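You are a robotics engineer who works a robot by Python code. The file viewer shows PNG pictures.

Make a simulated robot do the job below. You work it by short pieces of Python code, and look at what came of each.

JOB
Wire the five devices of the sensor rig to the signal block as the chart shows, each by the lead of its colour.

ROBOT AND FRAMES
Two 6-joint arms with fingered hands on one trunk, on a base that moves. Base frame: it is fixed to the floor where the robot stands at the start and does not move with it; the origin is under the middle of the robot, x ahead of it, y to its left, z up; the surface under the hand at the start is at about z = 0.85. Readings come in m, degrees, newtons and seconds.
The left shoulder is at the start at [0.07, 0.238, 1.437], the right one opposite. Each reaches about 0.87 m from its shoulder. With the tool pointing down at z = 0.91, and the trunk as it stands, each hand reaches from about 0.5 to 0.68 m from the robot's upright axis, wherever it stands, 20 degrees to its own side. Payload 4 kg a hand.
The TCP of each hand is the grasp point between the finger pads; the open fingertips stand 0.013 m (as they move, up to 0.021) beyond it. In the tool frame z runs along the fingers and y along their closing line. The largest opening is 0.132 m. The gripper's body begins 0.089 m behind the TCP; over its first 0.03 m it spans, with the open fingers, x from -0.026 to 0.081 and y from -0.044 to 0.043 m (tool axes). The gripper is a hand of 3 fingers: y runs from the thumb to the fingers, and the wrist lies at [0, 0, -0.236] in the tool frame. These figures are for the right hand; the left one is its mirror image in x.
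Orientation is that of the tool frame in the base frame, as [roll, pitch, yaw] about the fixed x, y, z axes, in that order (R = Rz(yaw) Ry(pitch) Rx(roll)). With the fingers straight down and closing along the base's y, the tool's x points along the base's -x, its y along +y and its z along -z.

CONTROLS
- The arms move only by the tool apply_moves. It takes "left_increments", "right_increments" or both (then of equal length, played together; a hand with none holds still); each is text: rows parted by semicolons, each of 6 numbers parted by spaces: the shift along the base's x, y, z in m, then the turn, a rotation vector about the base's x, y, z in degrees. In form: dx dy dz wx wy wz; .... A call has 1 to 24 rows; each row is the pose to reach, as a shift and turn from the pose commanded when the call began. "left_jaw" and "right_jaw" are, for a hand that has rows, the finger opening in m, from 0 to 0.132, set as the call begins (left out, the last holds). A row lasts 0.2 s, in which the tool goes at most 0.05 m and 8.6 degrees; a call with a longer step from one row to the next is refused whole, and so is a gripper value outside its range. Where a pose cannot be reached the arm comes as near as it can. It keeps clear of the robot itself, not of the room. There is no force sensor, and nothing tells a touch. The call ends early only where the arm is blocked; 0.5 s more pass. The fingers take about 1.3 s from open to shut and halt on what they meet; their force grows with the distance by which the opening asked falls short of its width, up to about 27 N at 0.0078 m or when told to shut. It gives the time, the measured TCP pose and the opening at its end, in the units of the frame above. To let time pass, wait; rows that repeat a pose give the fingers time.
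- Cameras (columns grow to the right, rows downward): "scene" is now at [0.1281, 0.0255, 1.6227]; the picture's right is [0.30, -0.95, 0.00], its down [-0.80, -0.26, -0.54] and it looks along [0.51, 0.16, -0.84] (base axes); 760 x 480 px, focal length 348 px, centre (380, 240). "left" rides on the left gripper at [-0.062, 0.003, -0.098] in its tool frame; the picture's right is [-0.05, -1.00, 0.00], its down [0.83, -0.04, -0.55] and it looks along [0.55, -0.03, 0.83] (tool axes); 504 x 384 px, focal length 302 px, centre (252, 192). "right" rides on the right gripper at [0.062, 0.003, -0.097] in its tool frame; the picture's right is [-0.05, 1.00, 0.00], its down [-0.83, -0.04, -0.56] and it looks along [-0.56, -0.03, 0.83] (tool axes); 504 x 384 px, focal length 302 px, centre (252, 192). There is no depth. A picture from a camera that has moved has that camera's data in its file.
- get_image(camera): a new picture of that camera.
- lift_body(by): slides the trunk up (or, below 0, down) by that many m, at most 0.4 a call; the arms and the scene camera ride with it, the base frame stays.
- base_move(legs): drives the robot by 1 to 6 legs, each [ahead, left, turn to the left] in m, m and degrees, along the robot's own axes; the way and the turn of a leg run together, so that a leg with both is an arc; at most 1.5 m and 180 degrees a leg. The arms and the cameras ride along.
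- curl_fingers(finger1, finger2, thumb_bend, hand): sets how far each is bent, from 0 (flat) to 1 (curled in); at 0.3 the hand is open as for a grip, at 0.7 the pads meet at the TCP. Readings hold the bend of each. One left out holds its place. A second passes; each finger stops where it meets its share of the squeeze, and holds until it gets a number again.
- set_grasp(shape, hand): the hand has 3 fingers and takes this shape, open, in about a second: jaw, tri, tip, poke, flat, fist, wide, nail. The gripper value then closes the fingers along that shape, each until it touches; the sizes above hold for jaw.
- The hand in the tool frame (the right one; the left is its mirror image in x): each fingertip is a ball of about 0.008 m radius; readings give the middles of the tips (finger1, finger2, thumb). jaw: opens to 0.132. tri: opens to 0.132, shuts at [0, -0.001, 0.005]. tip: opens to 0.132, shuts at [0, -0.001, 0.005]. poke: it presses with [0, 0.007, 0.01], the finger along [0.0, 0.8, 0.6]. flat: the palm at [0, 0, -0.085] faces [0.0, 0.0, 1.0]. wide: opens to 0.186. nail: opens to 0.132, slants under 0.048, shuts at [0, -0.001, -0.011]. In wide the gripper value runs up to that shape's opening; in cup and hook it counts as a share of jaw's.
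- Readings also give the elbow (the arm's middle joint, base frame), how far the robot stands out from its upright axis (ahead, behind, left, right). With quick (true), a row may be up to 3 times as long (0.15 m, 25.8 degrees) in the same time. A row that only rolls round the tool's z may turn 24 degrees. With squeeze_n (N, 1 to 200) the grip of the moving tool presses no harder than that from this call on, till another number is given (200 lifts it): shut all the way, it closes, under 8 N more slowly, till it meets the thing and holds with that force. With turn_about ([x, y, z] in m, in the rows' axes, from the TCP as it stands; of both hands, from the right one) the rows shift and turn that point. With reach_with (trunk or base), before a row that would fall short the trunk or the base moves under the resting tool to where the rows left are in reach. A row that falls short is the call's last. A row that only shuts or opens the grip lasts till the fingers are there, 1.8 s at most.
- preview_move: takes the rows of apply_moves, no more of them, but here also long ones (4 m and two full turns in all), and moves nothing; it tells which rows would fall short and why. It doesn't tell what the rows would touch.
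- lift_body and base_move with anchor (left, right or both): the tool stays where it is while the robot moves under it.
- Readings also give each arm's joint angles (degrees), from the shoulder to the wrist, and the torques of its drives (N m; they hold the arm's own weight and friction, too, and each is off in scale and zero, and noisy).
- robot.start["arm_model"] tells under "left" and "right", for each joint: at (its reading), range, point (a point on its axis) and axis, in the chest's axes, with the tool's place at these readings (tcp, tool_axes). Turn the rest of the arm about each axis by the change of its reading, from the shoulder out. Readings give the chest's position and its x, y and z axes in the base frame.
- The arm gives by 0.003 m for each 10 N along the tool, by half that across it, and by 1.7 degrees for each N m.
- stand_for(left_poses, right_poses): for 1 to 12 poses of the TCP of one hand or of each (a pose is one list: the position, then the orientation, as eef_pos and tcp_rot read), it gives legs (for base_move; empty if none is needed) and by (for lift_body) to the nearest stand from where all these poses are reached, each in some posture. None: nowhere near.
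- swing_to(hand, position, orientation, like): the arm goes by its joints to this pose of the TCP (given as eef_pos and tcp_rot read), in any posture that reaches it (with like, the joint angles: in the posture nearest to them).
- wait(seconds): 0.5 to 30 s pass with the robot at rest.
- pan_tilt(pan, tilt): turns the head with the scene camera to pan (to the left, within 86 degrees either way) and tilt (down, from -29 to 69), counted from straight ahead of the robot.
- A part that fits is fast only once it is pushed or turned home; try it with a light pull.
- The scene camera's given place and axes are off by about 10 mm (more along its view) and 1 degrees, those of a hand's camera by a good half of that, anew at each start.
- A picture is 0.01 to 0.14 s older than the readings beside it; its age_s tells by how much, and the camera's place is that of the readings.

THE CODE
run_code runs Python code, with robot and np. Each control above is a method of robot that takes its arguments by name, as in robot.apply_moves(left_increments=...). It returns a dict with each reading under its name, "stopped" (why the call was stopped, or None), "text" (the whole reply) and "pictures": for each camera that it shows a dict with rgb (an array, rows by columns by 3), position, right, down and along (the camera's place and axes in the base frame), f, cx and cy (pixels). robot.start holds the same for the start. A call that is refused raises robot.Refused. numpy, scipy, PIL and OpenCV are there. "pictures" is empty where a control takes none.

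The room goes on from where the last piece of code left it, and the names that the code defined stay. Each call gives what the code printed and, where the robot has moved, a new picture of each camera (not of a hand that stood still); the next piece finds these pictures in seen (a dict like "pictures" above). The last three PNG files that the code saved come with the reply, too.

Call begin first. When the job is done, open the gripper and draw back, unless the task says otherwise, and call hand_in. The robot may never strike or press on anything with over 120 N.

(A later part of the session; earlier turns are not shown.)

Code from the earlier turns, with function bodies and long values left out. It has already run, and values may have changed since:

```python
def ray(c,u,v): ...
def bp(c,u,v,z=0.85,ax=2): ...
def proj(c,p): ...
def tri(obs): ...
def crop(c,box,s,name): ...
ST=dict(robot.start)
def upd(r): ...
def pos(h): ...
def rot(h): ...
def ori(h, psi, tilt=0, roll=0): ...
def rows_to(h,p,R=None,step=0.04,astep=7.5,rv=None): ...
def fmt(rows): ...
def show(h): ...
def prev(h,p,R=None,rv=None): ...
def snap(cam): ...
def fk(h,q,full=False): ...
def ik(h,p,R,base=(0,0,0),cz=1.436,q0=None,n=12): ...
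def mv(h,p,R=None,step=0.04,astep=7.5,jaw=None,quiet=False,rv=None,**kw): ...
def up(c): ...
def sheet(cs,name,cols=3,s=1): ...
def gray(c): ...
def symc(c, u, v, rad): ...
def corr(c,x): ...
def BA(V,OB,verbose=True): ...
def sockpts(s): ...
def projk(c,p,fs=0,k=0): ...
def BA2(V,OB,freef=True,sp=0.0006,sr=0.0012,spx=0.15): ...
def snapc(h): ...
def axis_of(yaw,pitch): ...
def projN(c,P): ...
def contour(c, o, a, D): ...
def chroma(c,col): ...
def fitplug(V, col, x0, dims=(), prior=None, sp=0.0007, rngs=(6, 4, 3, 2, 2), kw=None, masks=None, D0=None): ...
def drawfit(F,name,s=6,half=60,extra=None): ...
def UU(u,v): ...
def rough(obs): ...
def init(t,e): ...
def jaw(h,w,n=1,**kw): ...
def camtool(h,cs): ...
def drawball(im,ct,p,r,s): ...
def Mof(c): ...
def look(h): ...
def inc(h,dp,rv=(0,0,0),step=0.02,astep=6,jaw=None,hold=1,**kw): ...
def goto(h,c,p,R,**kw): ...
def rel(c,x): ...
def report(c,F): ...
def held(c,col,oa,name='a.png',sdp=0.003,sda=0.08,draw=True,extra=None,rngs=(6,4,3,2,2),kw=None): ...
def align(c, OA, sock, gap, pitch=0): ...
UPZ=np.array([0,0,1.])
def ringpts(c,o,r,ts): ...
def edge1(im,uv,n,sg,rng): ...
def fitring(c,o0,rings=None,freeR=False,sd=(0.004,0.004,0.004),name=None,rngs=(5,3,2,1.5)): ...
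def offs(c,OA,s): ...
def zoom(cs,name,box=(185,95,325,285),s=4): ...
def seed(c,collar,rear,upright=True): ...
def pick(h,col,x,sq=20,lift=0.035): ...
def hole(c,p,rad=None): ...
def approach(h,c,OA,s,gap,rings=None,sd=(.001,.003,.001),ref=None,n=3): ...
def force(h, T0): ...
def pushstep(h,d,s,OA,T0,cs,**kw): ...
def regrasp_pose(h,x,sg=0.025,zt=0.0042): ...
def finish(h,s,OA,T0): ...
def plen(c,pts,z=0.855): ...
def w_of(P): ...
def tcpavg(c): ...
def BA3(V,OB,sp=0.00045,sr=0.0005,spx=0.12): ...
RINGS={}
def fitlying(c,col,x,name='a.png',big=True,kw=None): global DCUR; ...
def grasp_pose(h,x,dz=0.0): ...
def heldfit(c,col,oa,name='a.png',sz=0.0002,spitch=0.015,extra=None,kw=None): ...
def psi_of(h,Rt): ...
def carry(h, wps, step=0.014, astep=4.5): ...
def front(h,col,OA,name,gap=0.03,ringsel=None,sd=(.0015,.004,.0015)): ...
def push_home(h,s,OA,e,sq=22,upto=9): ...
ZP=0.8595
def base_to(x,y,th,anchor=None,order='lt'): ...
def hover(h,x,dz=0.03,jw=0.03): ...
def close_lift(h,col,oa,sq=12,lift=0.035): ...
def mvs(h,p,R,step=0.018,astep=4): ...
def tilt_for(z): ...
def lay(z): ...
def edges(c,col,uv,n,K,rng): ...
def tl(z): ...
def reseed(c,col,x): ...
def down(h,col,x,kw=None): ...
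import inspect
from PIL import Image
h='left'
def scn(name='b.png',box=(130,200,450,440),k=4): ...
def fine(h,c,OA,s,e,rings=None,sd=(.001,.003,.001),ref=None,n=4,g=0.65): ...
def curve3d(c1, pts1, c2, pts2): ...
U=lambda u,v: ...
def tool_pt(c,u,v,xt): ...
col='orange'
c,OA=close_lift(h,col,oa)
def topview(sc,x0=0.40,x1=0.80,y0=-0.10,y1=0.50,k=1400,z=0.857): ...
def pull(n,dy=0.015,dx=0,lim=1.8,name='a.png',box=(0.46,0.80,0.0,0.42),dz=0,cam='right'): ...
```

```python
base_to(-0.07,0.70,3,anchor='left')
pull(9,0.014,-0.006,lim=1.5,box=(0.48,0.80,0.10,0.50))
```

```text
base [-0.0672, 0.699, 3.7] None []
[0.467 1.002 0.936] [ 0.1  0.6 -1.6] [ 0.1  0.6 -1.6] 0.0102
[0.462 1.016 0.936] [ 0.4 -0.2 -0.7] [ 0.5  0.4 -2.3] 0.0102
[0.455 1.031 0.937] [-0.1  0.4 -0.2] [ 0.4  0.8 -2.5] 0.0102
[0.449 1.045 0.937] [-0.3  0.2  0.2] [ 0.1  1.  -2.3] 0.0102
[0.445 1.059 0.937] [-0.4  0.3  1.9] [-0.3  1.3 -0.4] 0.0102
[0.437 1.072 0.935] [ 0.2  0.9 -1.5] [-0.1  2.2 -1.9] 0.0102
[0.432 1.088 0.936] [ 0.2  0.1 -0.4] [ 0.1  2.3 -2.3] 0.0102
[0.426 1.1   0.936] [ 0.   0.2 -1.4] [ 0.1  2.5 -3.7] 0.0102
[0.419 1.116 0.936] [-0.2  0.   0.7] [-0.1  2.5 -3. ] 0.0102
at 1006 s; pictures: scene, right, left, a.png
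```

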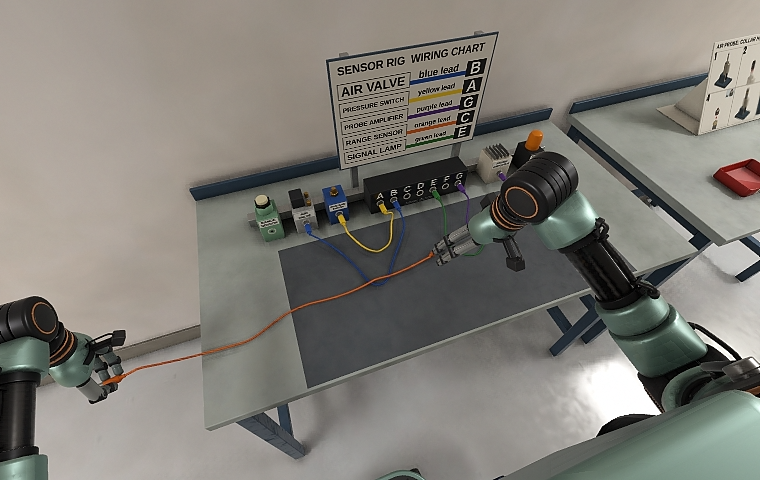

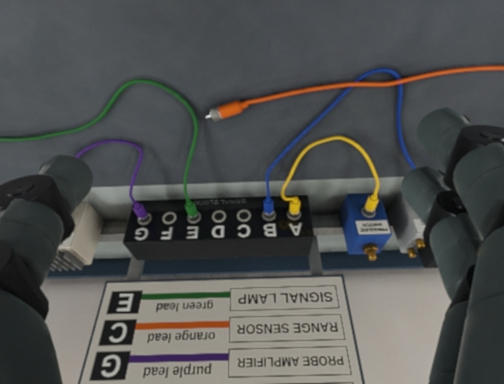

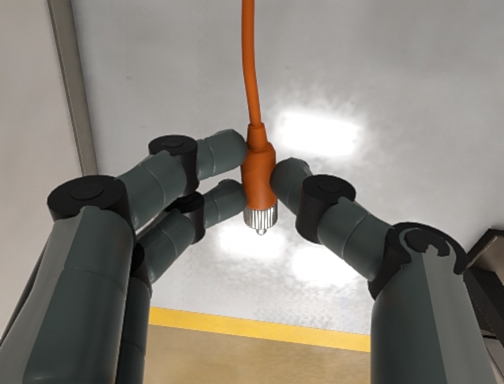

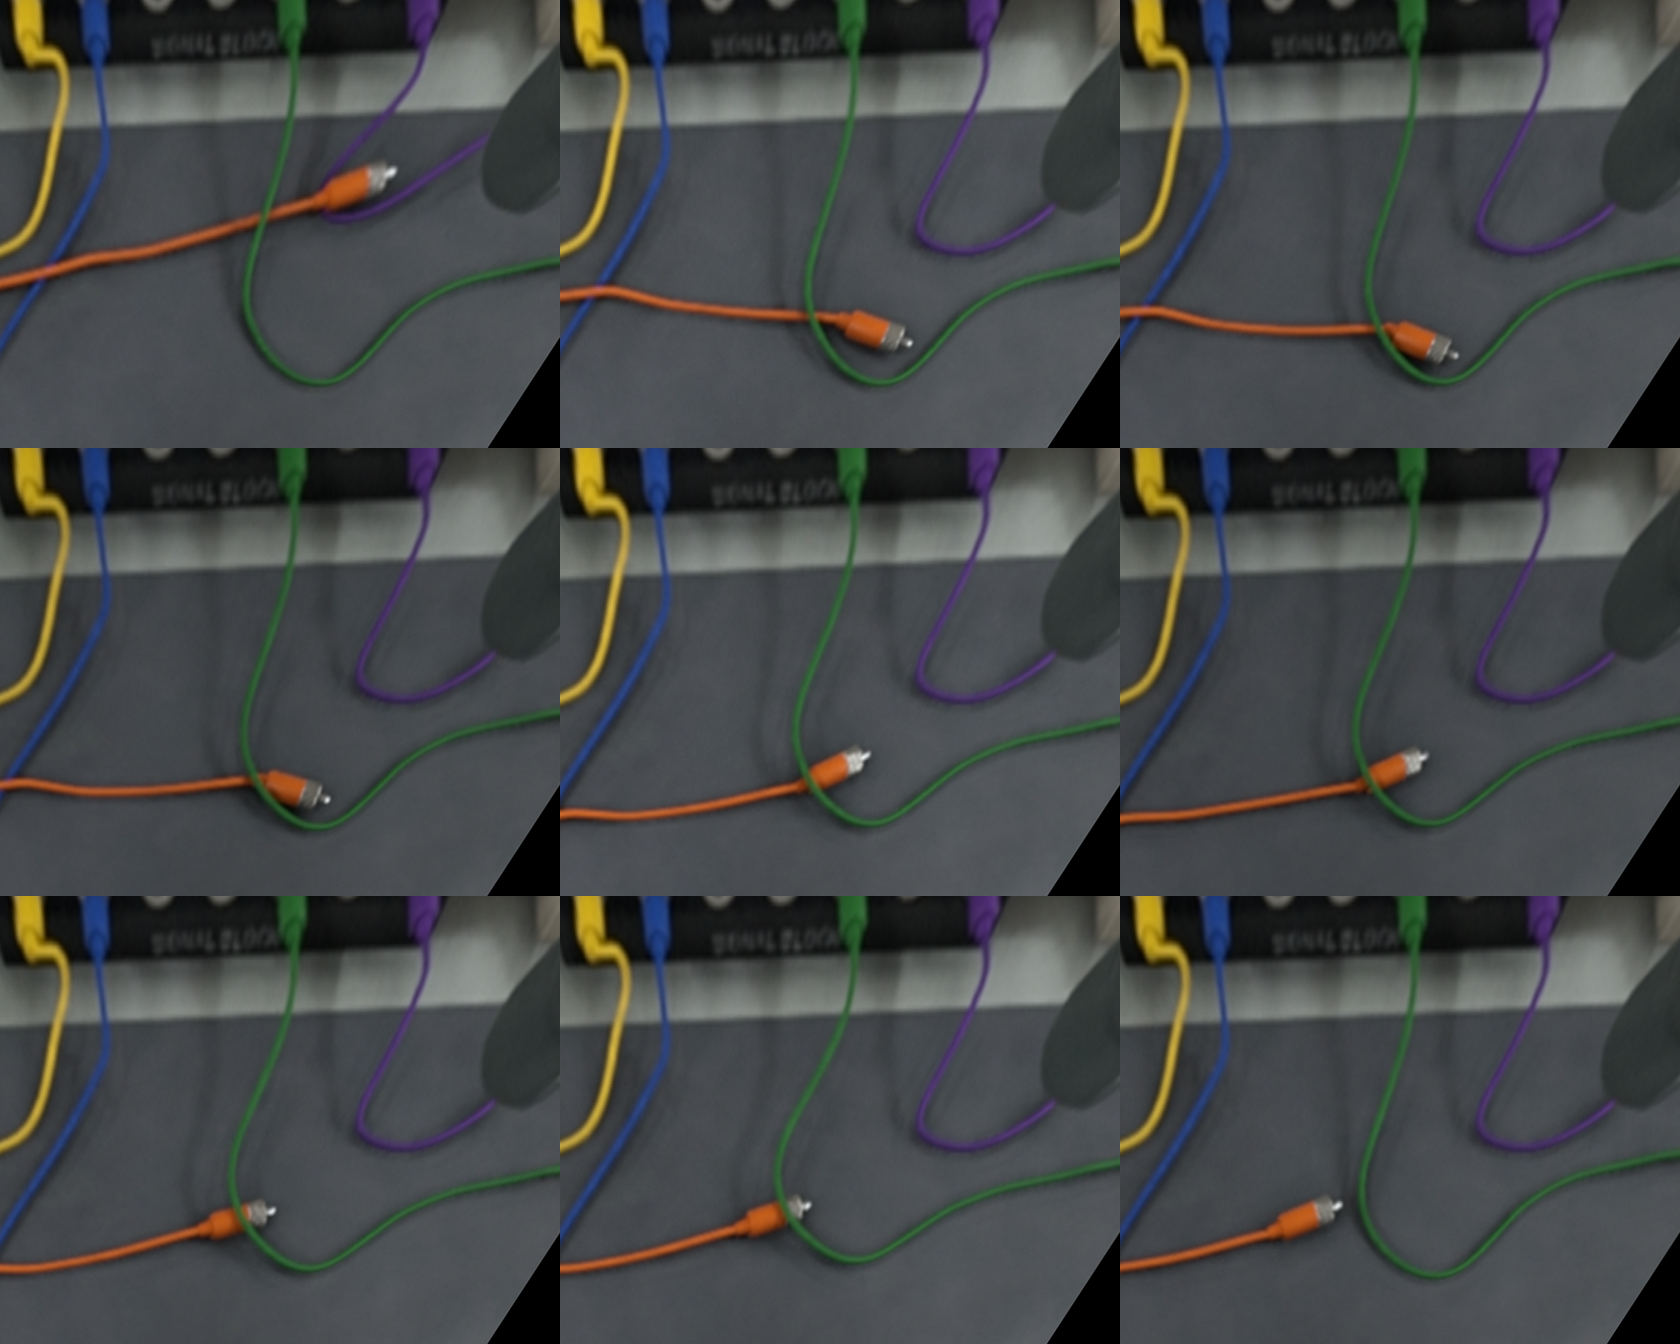

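```python
inc(h,[-0.008,0.04,0],step=0.007,hold=0)
base_to(-0.02,0.69,3,anchor='left')
upd(robot.pan_tilt(pan=0,tilt=52))
ims=[]
for w in [(0.47,1.14,0.975,-25),(0.54,1.10,0.99,-25),(0.59,1.04,0.99,-25)]:
    carry(h,[w],step=0.01,astep=4);ims.append(topview(snap('scene'),0.27,0.85,0.22,1.22,k=800))
Image.fromarray(np.vstack([np.hstack(ims[:2]),np.hstack([ims[2],ims[2]*0])])).save('a.png')
```

```text
base [-0.0221, 0.6885, 2.9] None []
[0.47  1.138 0.976] 74 0.0102 [18.9, 27.6, 0.0, 84.1, 24.9, -101.8, -22.1]
[0.541 1.101 0.989] 49 0.0102 [31.8, 18.1, 0.0, 70.8, 15.0, -100.6, -49.9]
[0.591 1.04  0.991] 24 0.0102 [40.4, 9.3, 0.0, 59.2, 7.3, -97.2, -73.4]
at 1019 s; pictures: scene, right, left, a.png
```

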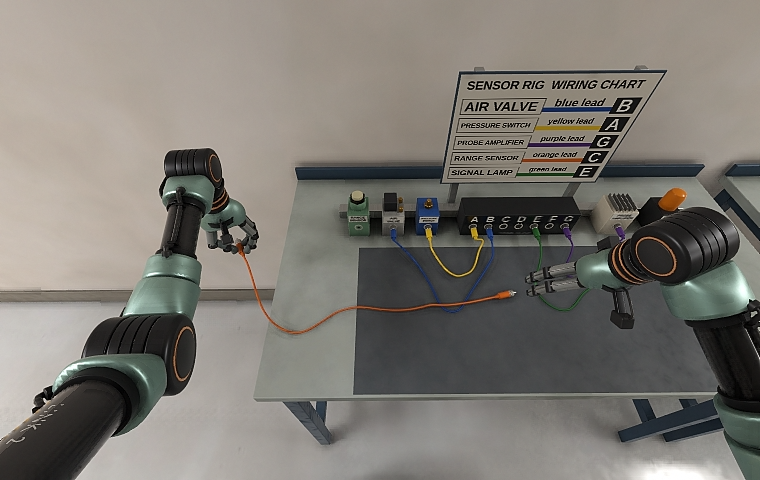

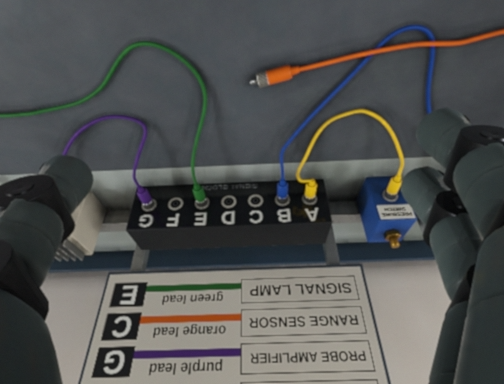

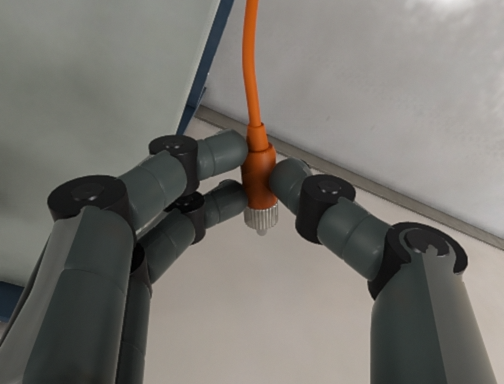

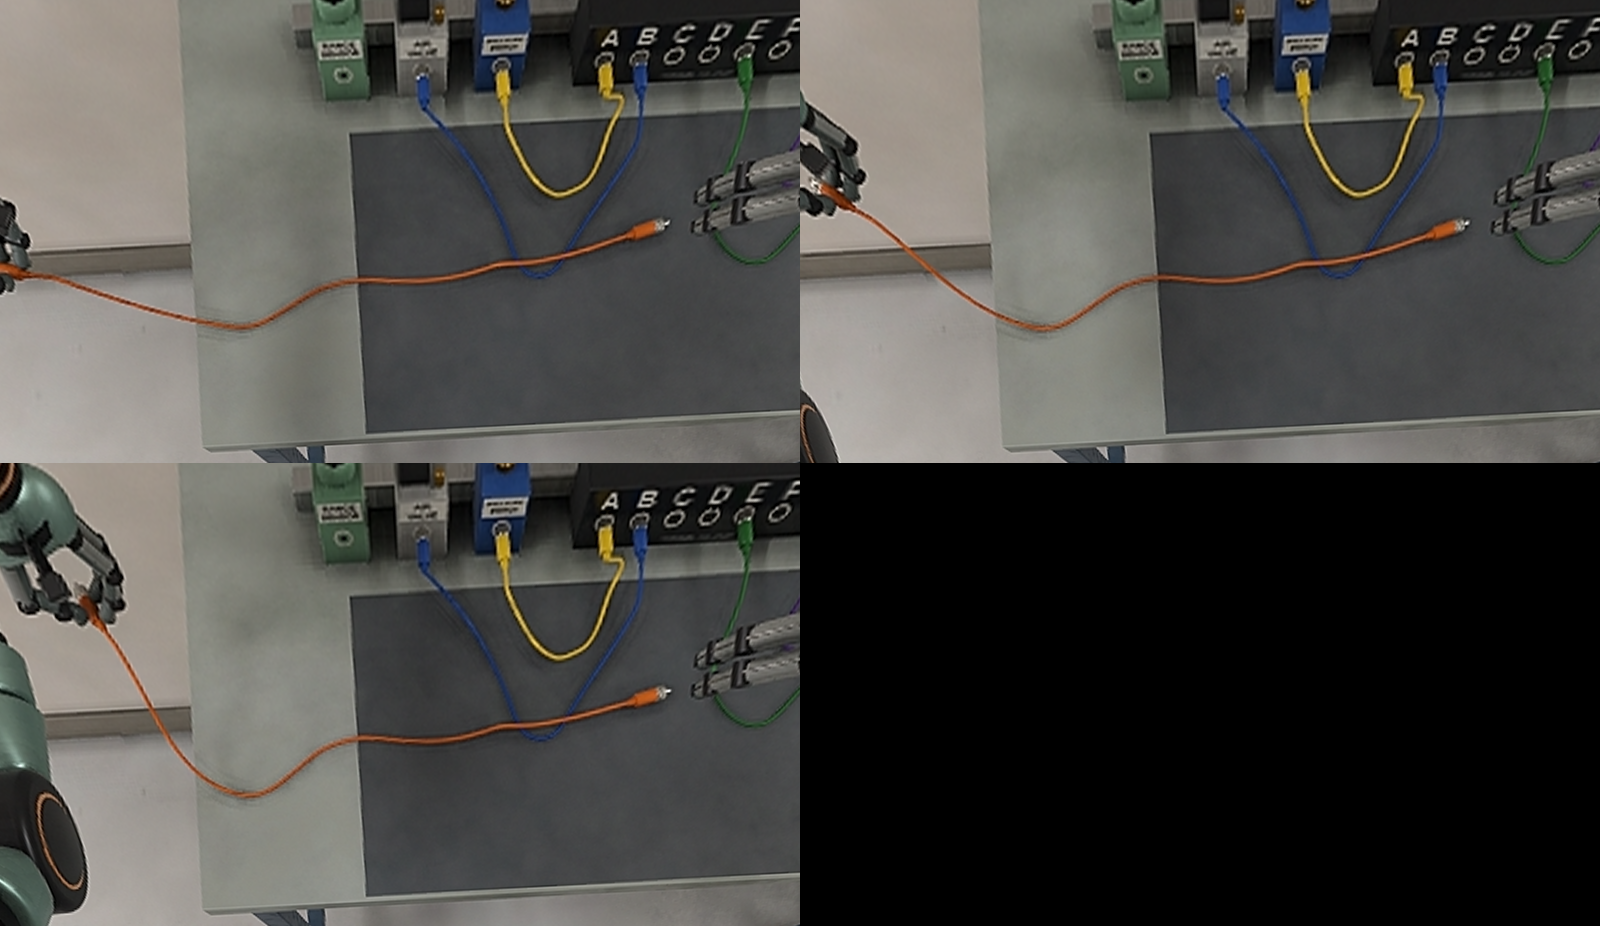

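```python
ims=[]
carry(h,[(0.605,0.98,0.985,-16)],step=0.01,astep=4)
base_to(-0.01,0.54,3,anchor='left');base_to(0.09,0.50,3,anchor='left')
carry(h,[(0.645,0.90,0.965,-12)],step=0.01,astep=4);ims.append(topview(snap('scene'),0.27,0.85,0.22,1.22,k=800))
base_to(0.14,0.43,3,anchor='left')
carry(h,[(0.665,0.82,0.94,0),(0.67,0.787,0.912,1)],step=0.008,astep=4);ims.append(topview(snap('scene'),0.27,0.85,0.22,1.22,k=800))
Image.fromarray(np.hstack(ims)).save('c.png')
c=look(h);OA=heldfit(c,col,OA,'a.png');print(ST['chest position'],ST['left_fingertips'])
```

```text
[0.605 0.98  0.985] 8 0.0102 [42.3, 2.7, 0.0, 55.7, 2.6, -95.5, -85.9]
base [-0.0067, 0.5416, 3.0] None []
base [0.0885, 0.4964, 2.7] None []
[0.645 0.902 0.966] -4 0.0102 [30.1, 17.9, 0.0, 69.3, 17.0, -97.7, -102.6]
base [0.1396, 0.4318, 3.0] None []
[0.667 0.817 0.94 ] -4 0.0102 [22.8, 17.3, 0.0, 76.0, 17.4, -96.9, -100.4]
[0.669 0.79  0.913] -2 0.0102 [22.5, 12.6, 0.0, 73.0, 12.8, -93.4, -99.0]
in tool mm [23.99 -2.61  7.18] axis [ 0.995 -0.1    0.019] | world [0.6927 0.7907 0.9068] [3.15 1.27] sd [0.2  0.07 0.19] [0.16 0.33] cost 0.46
[0.1439, 0.433, 1.424] [[-0.012, 0.0127, 0.0039], [0.0124, 0.0109, 0.0053], [-0.0008, -0.0135, 0.0037]]
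at 1038 s; pictures: scene, right, left, c.png, a.png
```

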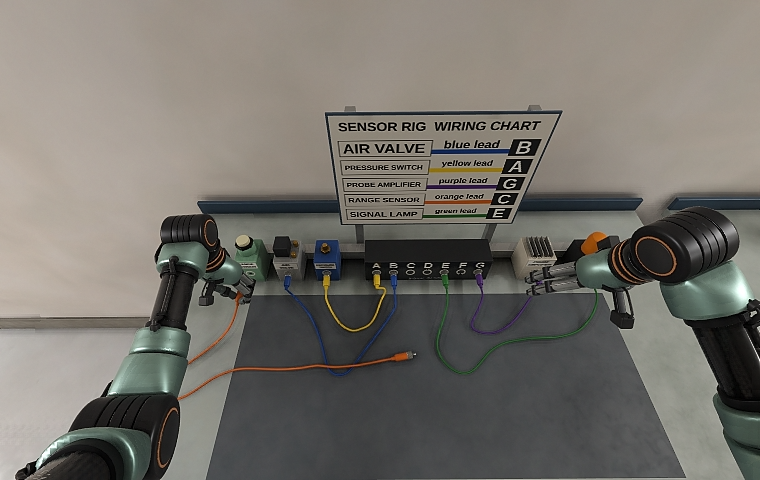

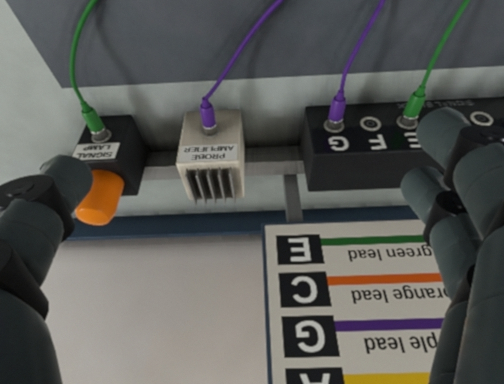

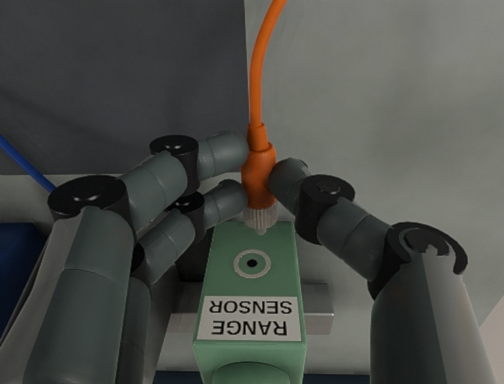

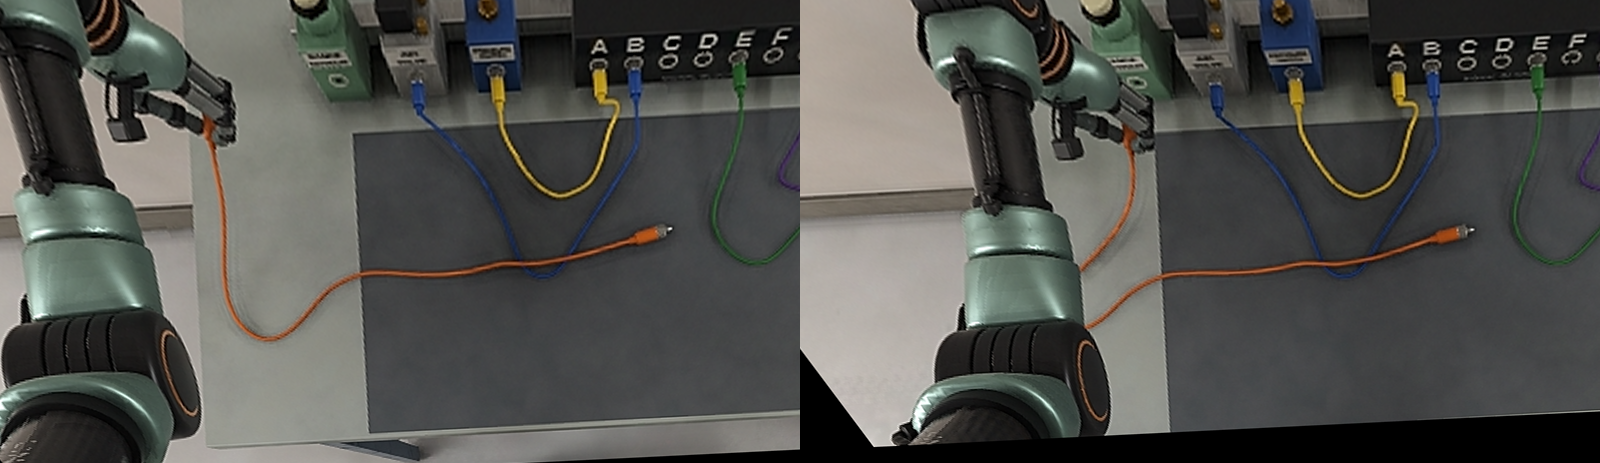

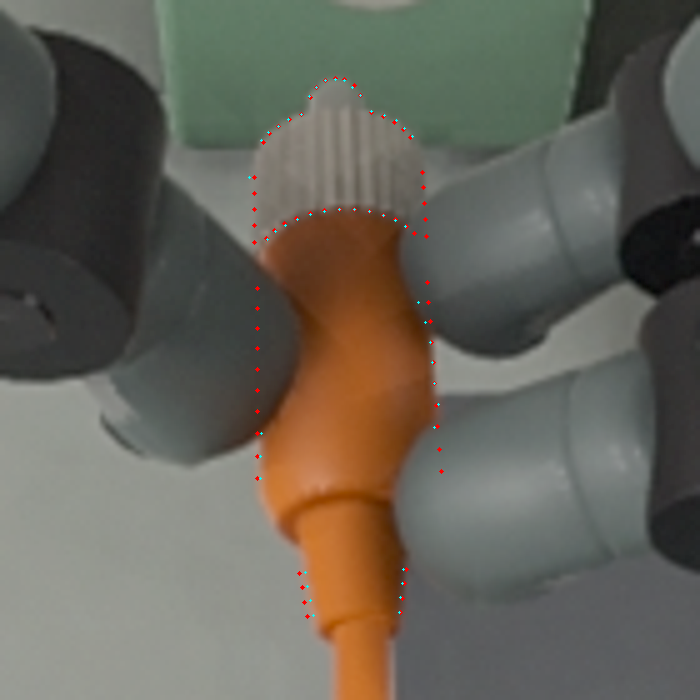

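```python
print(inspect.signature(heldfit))
OA2=heldfit(c,col,OA,'a.png',sz=0.004)
carry(h,[(0.635,0.752,0.89,0)],step=0.008)
c=look(h);OA2=heldfit(c,col,OA2,'a.png',sz=0.004)
T0=np.array(ST[h+'_joint torques'])
Rg=ori(h,psi_of(h,c['Rt']),2.3)
goto(h,c,[0.635,0.752,0.869],Rg,step=0.005);c=look(h);print(c['tcp'],force(h,T0))
for k in range(4):
    inc(h,[0,0,-0.001],hold=1);F=force(h,T0);print(pos(h),F)
    if F[2]<-2: break
c=look(h);OA2=heldfit(c,col,OA2,'a.png',sz=0.004);sheet([c],'b.png',1,2)
```

```text
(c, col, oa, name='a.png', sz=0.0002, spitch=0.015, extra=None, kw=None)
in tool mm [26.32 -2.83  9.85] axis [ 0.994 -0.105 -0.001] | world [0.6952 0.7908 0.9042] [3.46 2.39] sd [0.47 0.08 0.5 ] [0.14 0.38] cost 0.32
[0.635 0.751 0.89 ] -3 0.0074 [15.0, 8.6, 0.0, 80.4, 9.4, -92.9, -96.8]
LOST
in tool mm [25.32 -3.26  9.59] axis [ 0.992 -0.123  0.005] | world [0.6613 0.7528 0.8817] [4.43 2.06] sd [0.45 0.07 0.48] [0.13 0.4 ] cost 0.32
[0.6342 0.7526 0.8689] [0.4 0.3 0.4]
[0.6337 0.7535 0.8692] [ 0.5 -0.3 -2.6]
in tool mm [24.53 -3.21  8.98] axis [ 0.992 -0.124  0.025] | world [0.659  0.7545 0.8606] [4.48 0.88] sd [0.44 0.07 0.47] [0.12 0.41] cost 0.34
at 1041 s; pictures: scene, left, a.png, b.png
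```

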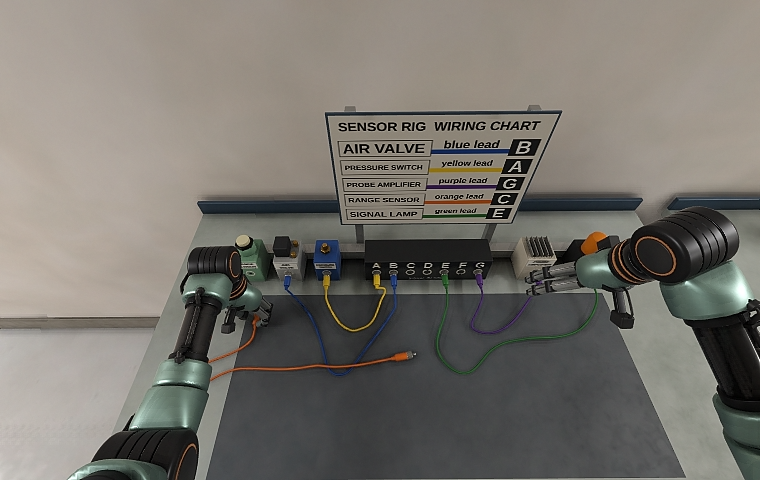

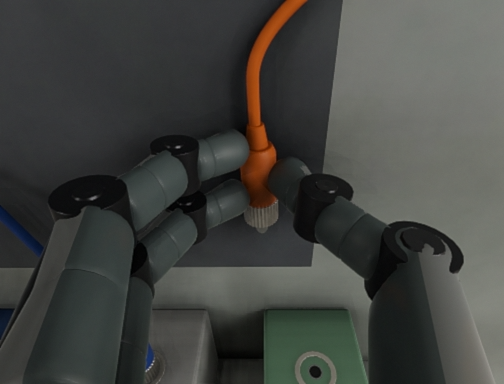

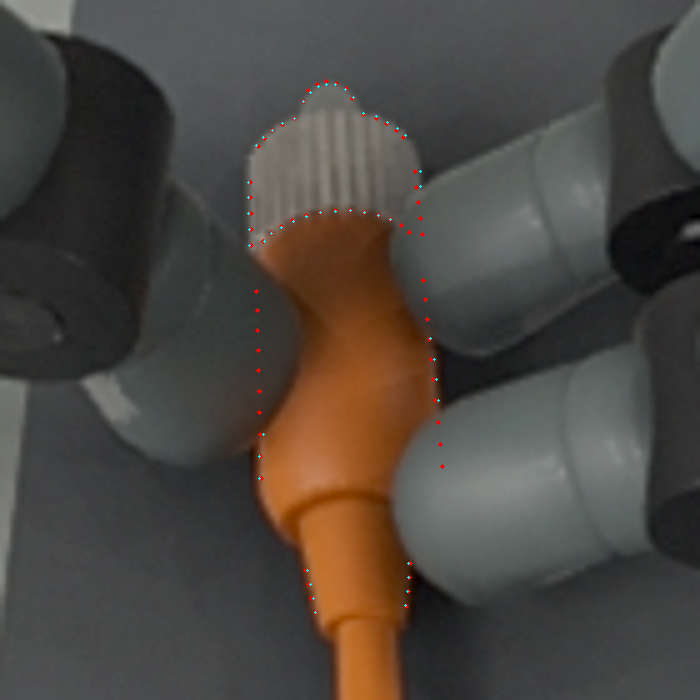

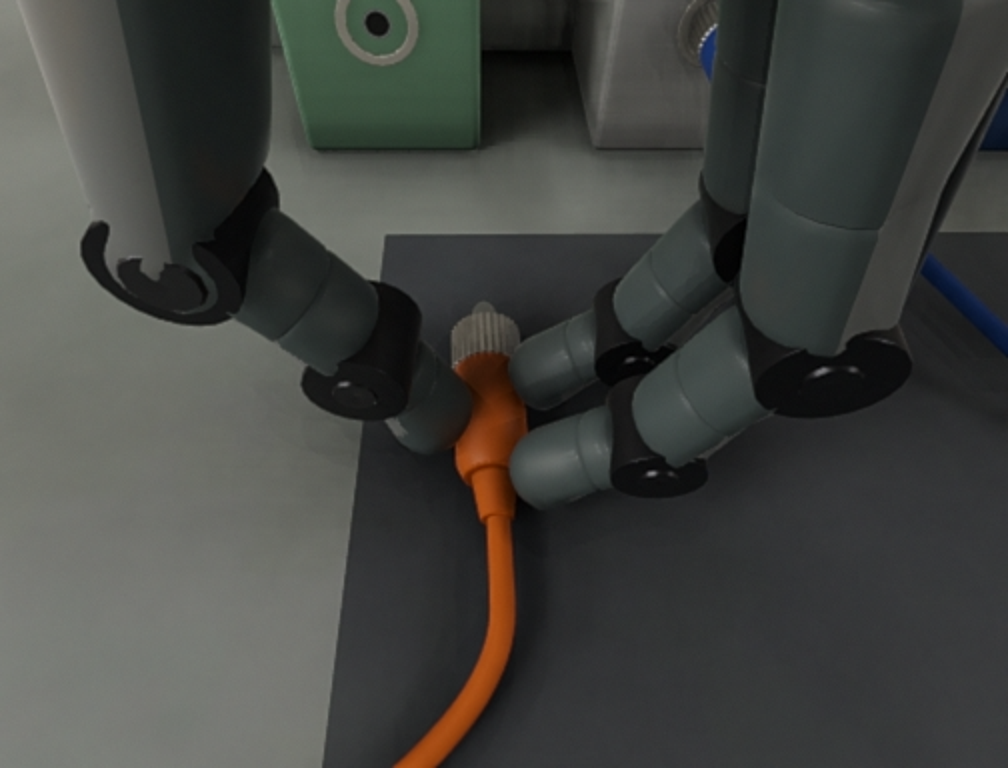

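```python
jaw(h,0.021,n=3)
inc(h,[0,0.0008,0.8650-pos(h)[2]],[0,0,3],step=0.003,hold=1)
x=np.array([0.659,0.7545,ZP,np.radians(4),np.radians(1.3)])
for k in range(3):
    c=look(h);x=fitlying(c,col,reseed(c,col,x) if k==0 else x,big=(10,8,6,4,3,2,2));oa=rel(c,x)
    p,R=grasp_pose(h,x);d=p-c['tcp'];rv=(R*c['Rt'].inv()).as_rotvec(degrees=True);F=force(h,T0);print(np.round(d*1e3,1),np.round(rv,1),F,c['tcp'])
    ax=np.array([np.cos(x[3]),np.sin(x[3]),0]);da=d@ax
    if abs(da)<0.001 and d[2]>-0.0007: break
    if k<2: inc(h,ax*da+UPZ*min(0,max(d[2],-0.001)),[0,0,np.clip(rv[2],-4,4)*0.5],step=0.003,hold=1)
c,OA=close_lift(h,col,oa)
```

```text
open 0.0211 [0.63, 0.64, 0.63] [[-0.0116, 0.019, 0.0067], [0.0124, 0.0187, 0.0043], [0.0002, -0.0199, 0.004]] None
in tool mm [25.77  6.28  7.92] axis [0.97  0.241 0.019] | world [0.6606 0.746  0.8594] [-13.68   1.39] sd [0.17 0.05 0.18] [0.11 0.23] cost 0.10
   radii 7.52 8.0
[ 1.5 -0.6 -1.6] [ -1.    0.2 -14. ] [0.5 0.1 0.2] [0.6344 0.7521 0.8661]
in tool mm [24.19  5.25  6.95] axis [0.977 0.211 0.018] | world [0.6606 0.7454 0.8594] [-13.72   1.46] sd [0.17 0.04 0.18] [0.1  0.23] cost 0.12
   radii 7.52 7.97
[-0.3 -0.3 -0.8] [ -1.1   0.2 -12.2] [ 0.3  0.4 -3.3] [0.6362 0.7513 0.8653]
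in tool mm [24.7   4.78  6.19] axis [0.984 0.176 0.014] | world [0.6602 0.7465 0.8594] [-13.73   1.49] sd [0.17 0.04 0.18] [0.1  0.23] cost 0.07
   radii 7.54 8.02
[-0.  -0.7 -0.1] [ -1.2   0.  -10.2] [ 0.4  0.7 -1.3] [0.6356 0.7528 0.8646]
open 0.0101 [0.68, 0.67, 0.67] [[-0.0117, 0.0119, 0.0052], [0.0125, 0.0115, 0.0045], [-0.0002, -0.0138, 0.0044]] None
settled 0.0101 [[-0.0117, 0.0119, 0.0052], [0.0125, 0.0115, 0.0045], [-0.0002, -0.0138, 0.0044]]
in tool mm [26.11 -0.31  6.41] axis [ 0.999 -0.027  0.022] | world [0.6621 0.7506 0.8592] [-1.94  1.15] sd [0.19 0.04 0.18] [0.1  0.31] cost 0.18
in tool mm [25.72 -0.39  6.62] axis [ 0.999 -0.027  0.044] | world [0.6618 0.7512 0.8936] [-2.12  0.  ] sd [0.2  0.06 0.19] [0.13 0.33] cost 0.29
opening 0.01 [[-0.0117, 0.0119, 0.0052], [0.0125, 0.0115, 0.0045], [-0.0002, -0.0138, 0.0044]]
at 1049 s; pictures: scene, left, a.png, b.png, c.png
```

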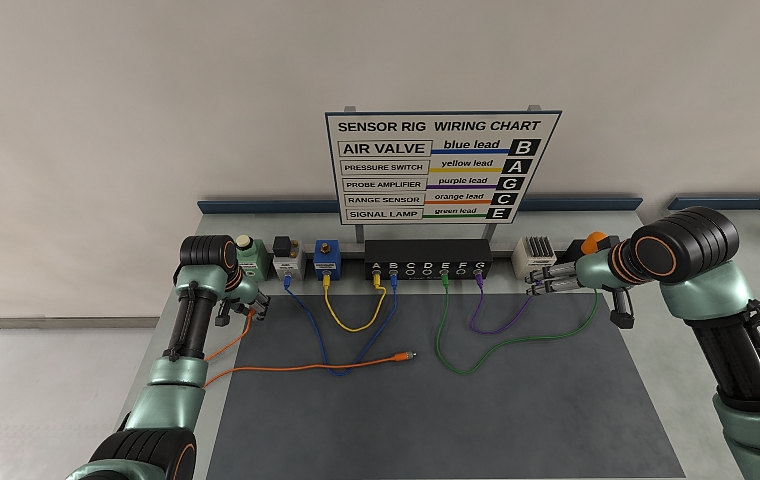

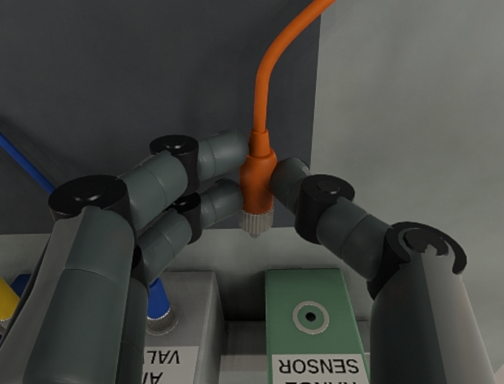

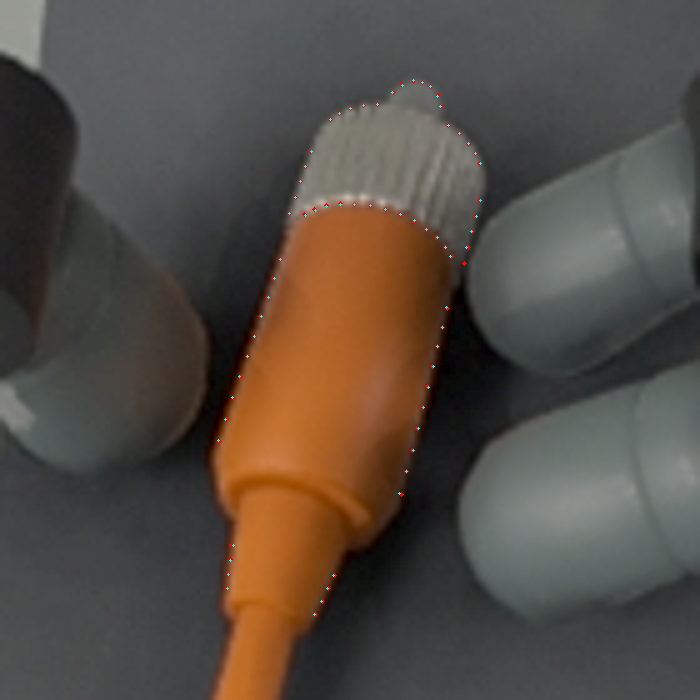

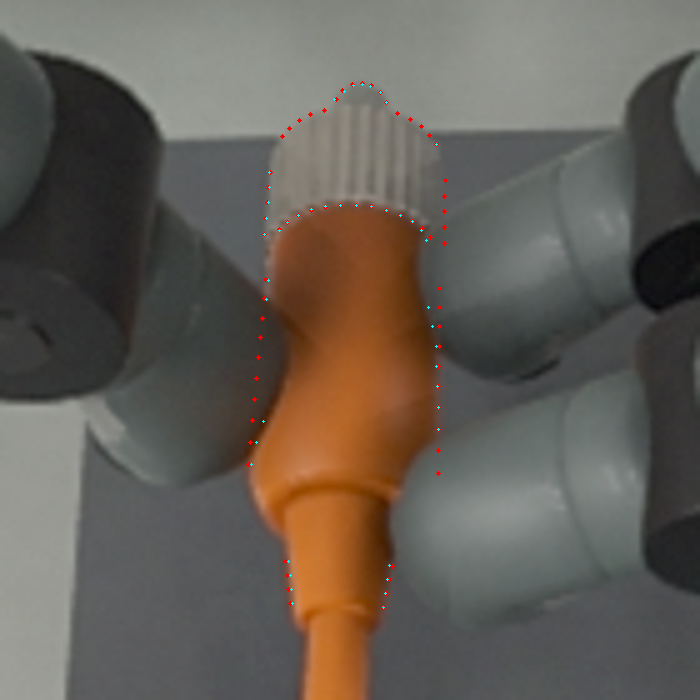

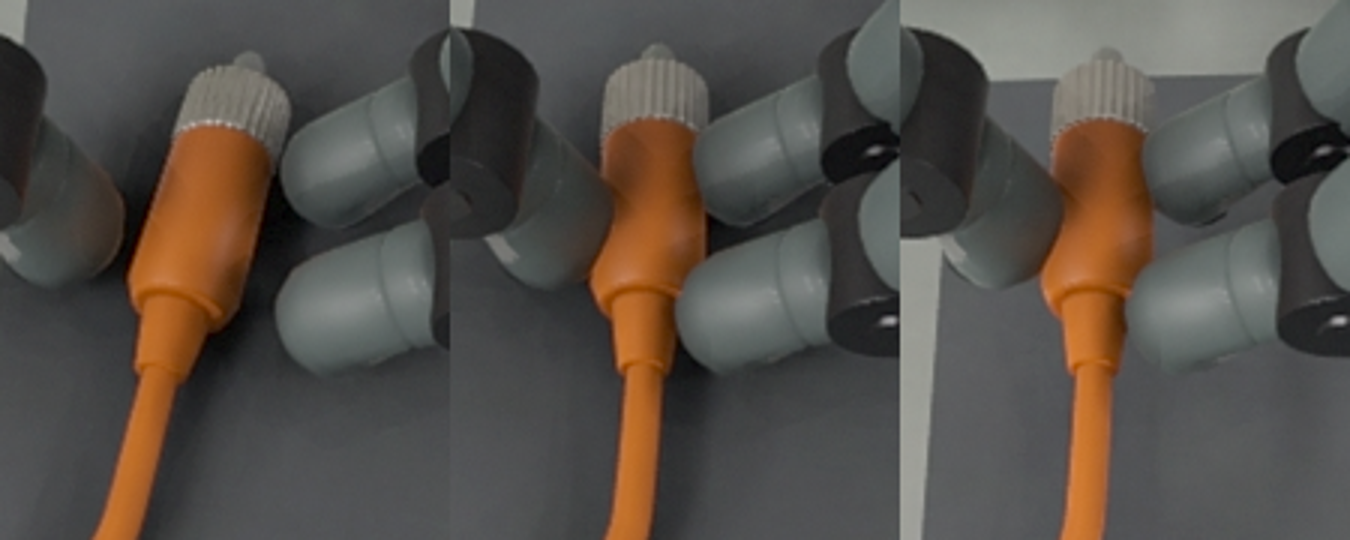

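```python
r=upd(robot.lift_body(by=-0.02,anchor='left'))
carry(h,[(0.665,0.783,0.902,4)],step=0.008)
c,OA,s=front(h,col,OA,'range',gap=0.028);c1=c
sheet([c1],'c.png',1,2)
```

```text
[0.667 0.782 0.902] 0 0.01 [21.8, 11.6, 0.0, 75.7, 11.0, -95.4, -95.2]
in tool mm [26.09 -0.61  6.82] axis [ 0.999 -0.034  0.034] | world [0.7156 0.7871 0.8906] [2.94 0.8 ] sd [0.22 0.07 0.19] [0.15 0.49] cost 0.24
socket [0.7434 0.7869 0.8911] [-0.8394 -0.3648  0.8757] [0.2088 0.0247 0.1731] 0.21
gap collar 27.74  hole is left -1.56 up 0.42 of pin; yaw err 0.2 pitch 0.8
at 1052 s; pictures: scene, right, left, a.png, b.png, c.png
```

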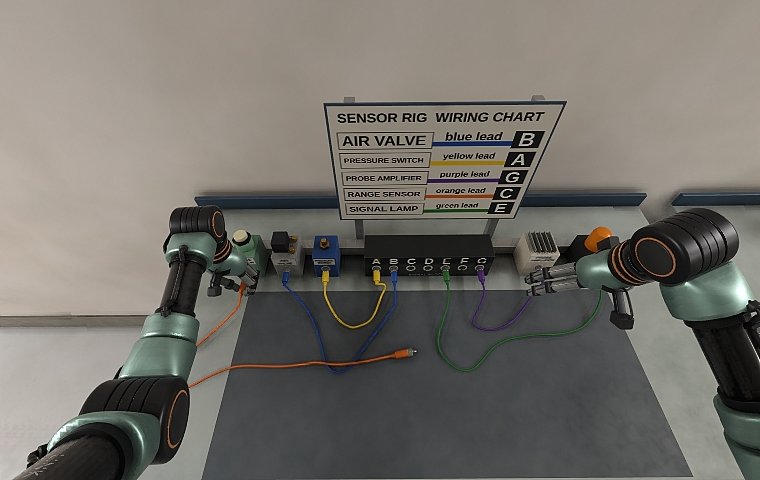

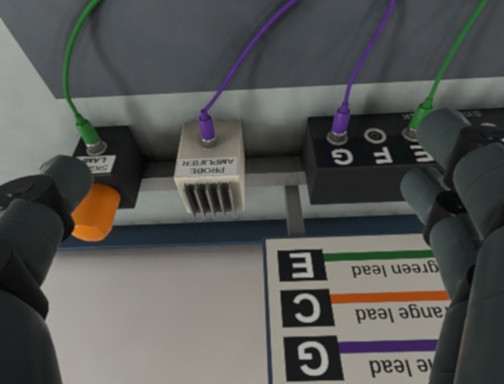

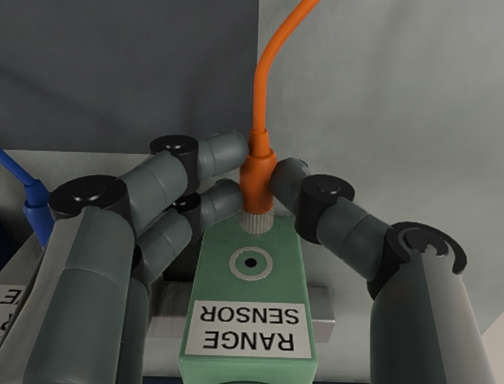

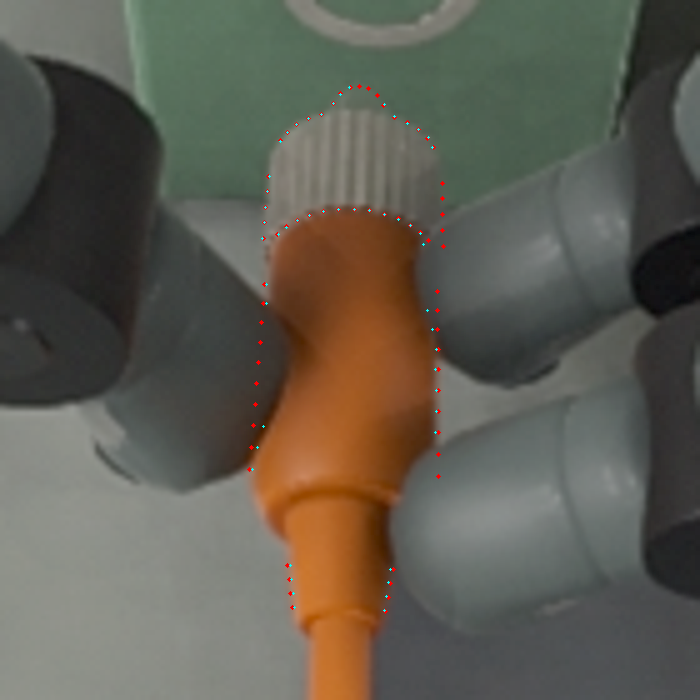

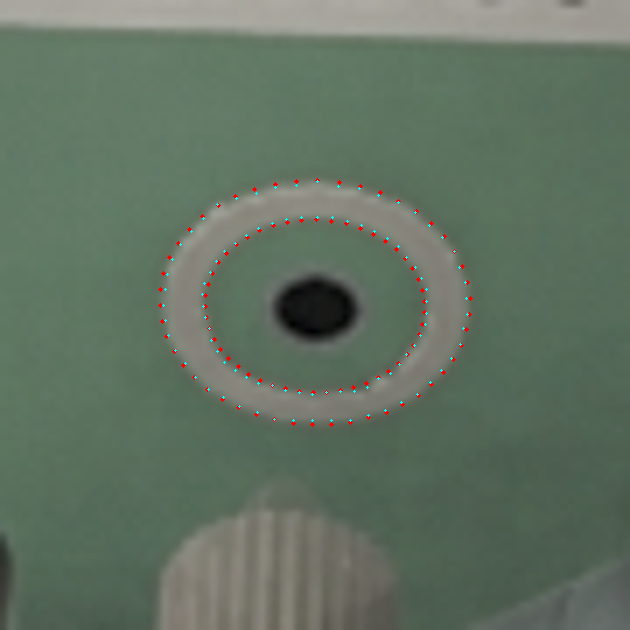

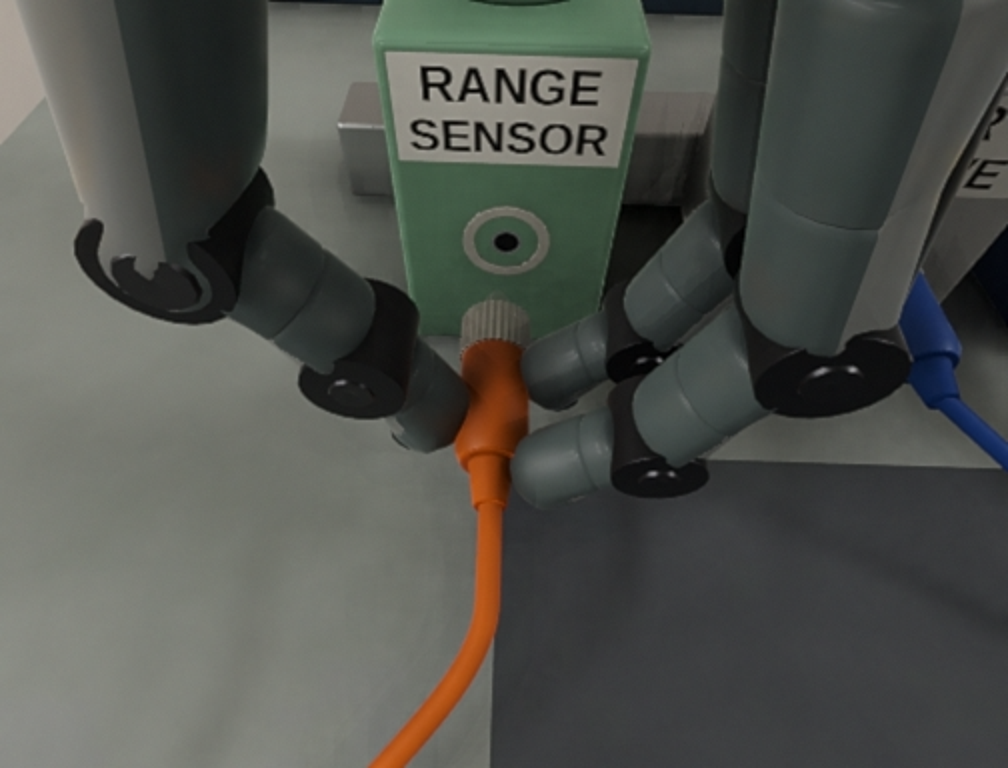

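```python
c,s,e=approach(h,c,OA,s,0.0145,RINGS[h][:2],(.001,.003,.001),n=1)
c,s,e=fine(h,c,OA,s,e)
if abs(e[1])<0.0007 and abs(e[2])<0.0008:
    ok,T0=push_home(h,s,OA,e);print(ok)
```

```text
[0.7432 0.7861 0.8915] 0.38 gap collar 13.77  hole is left 0.69 up 0.79 of pin; yaw err 0.2 pitch 0.2
[0.7434 0.7856 0.8905] 0.37 gap collar 13.51  hole is left 0.03 up -0.16 of pin; yaw err 0.2 pitch 0.2
F [ 2.  -0.3  0.6] open 0.0101 gap collar 7.57  hole is left -0.02 up -0.21 of pin; yaw err 0.1 pitch 0.1
F [ 5.  -0.5  1.4] open 0.0099 gap collar 6.21  hole is left -0.45 up 0.22 of pin; yaw err 0.2 pitch -0.3
F [ 7.8 -0.3  3.4] open 0.0099 gap collar 3.59  hole is left -0.49 up 0.08 of pin; yaw err -0.0 pitch -0.4
F [9.4 0.7 4. ] open 0.0099 gap collar 3.82  hole is left -1.40 up 0.76 of pin; yaw err 0.0 pitch -0.7
F [ 8.1 -0.3  3.9] open 0.0099 gap collar -0.06  hole is left -0.63 up 0.34 of pin; yaw err 0.1 pitch -0.4
True
at 1058 s; pictures: scene, left, b.png, a.png
```

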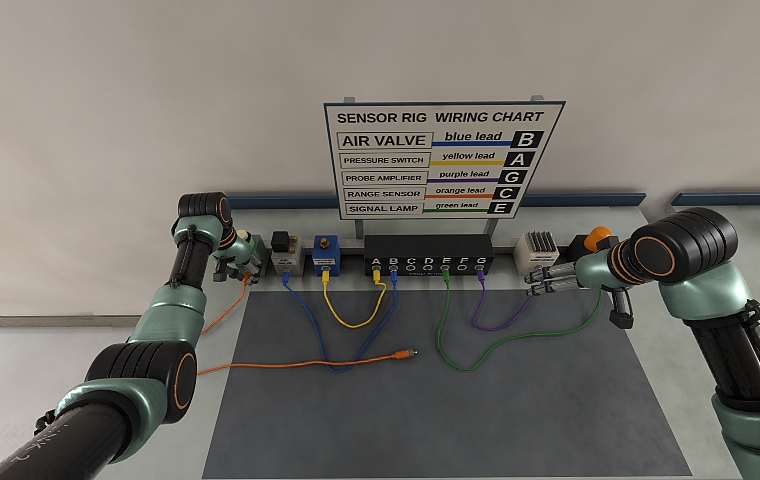

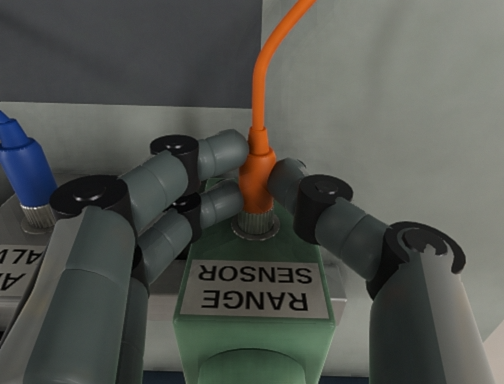

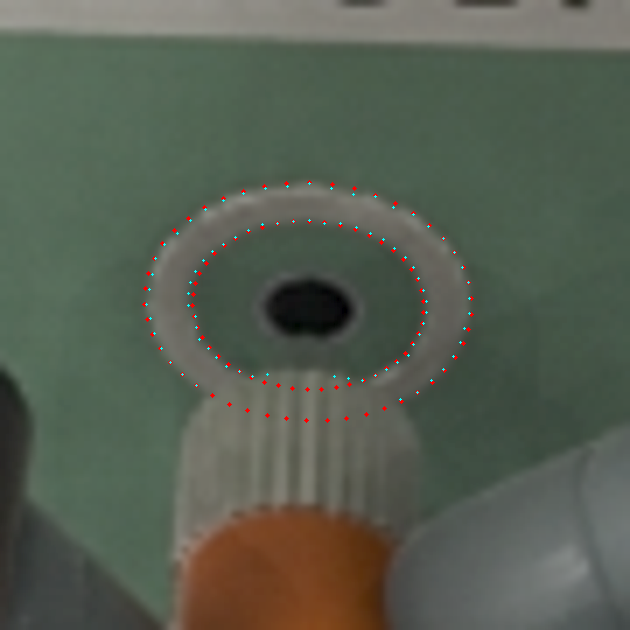

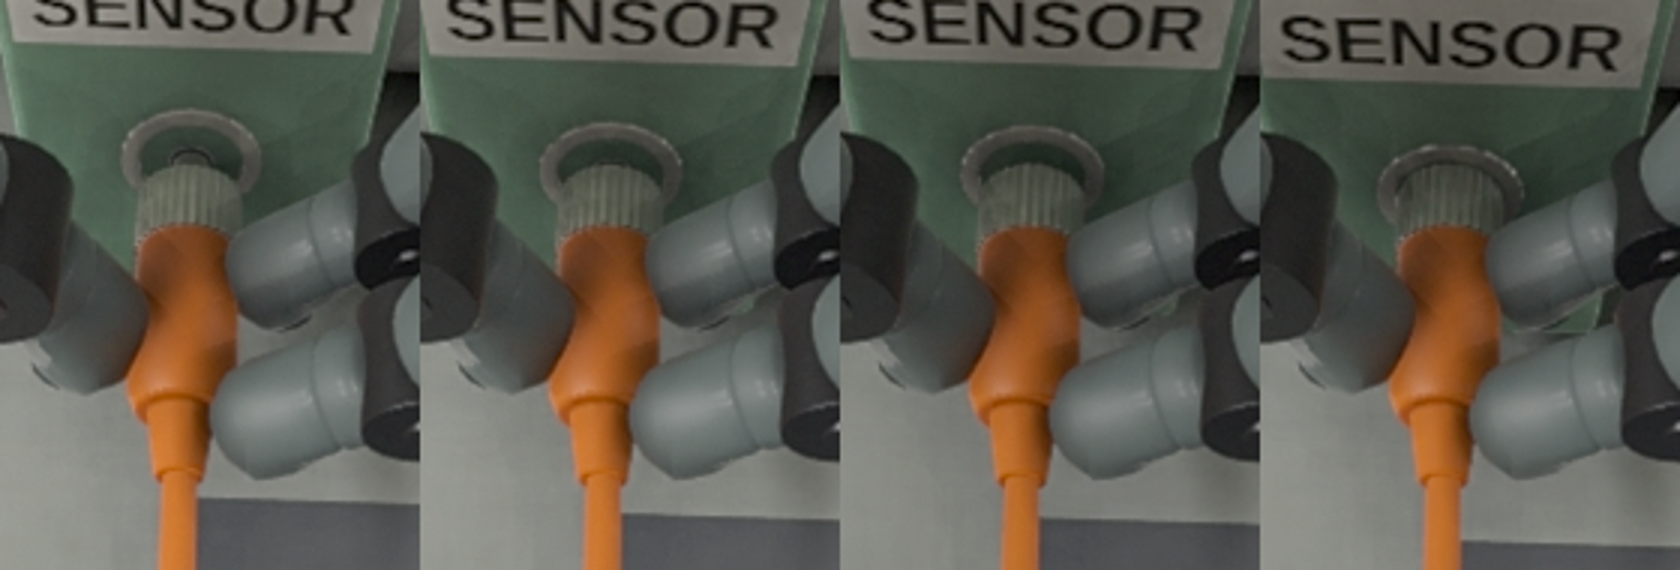

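```python
c=finish(h,s,OA,T0)
mv(h,[0.62,0.74,0.965],ori(h,-10,0),step=0.025,jaw=0.03)
sc=snap('scene');Image.fromarray(topview(sc,0.27,0.85,0.22,1.0,k=1200)).save('b.png')
x=seed(sc,(412,353),(393,356),False);print(x,np.degrees(x[3]))
```

```text
F [ 9.4 -0.4  3.9] open 0.0099 gap collar -0.24  hole is left -0.66 up -0.03 of pin; yaw err 0.2 pitch -0.5
F [ 4.1 -0.4  0.6] open 0.0099 gap collar 0.25  hole is left -1.38 up 0.24 of pin; yaw err 0.1 pitch -0.2
F [-3.3  1.1 -1.1] open 0.0099 gap collar -0.22  hole is left -0.40 up -1.07 of pin; yaw err 0.1 pitch 0.2
open 0.0282 [0.62, 0.62, 0.61] [[-0.0123, 0.0215, 0.0053], [0.0123, 0.0227, 0.0063], [0.0006, -0.0231, 0.0034]] None
left t 1066.9 pos [0.6215 0.7386 0.9639] rot [179.5, 0.2, -9.9] open 0.03 q [16.7, 8.1, 0.0, 95.4, 8.7, -112.2, -101.8]
[ 0.551   0.378   0.8595 -1.3647  0.0262] -78.18919803142745
at 1067 s; pictures: scene, left, a.png, b.png
```

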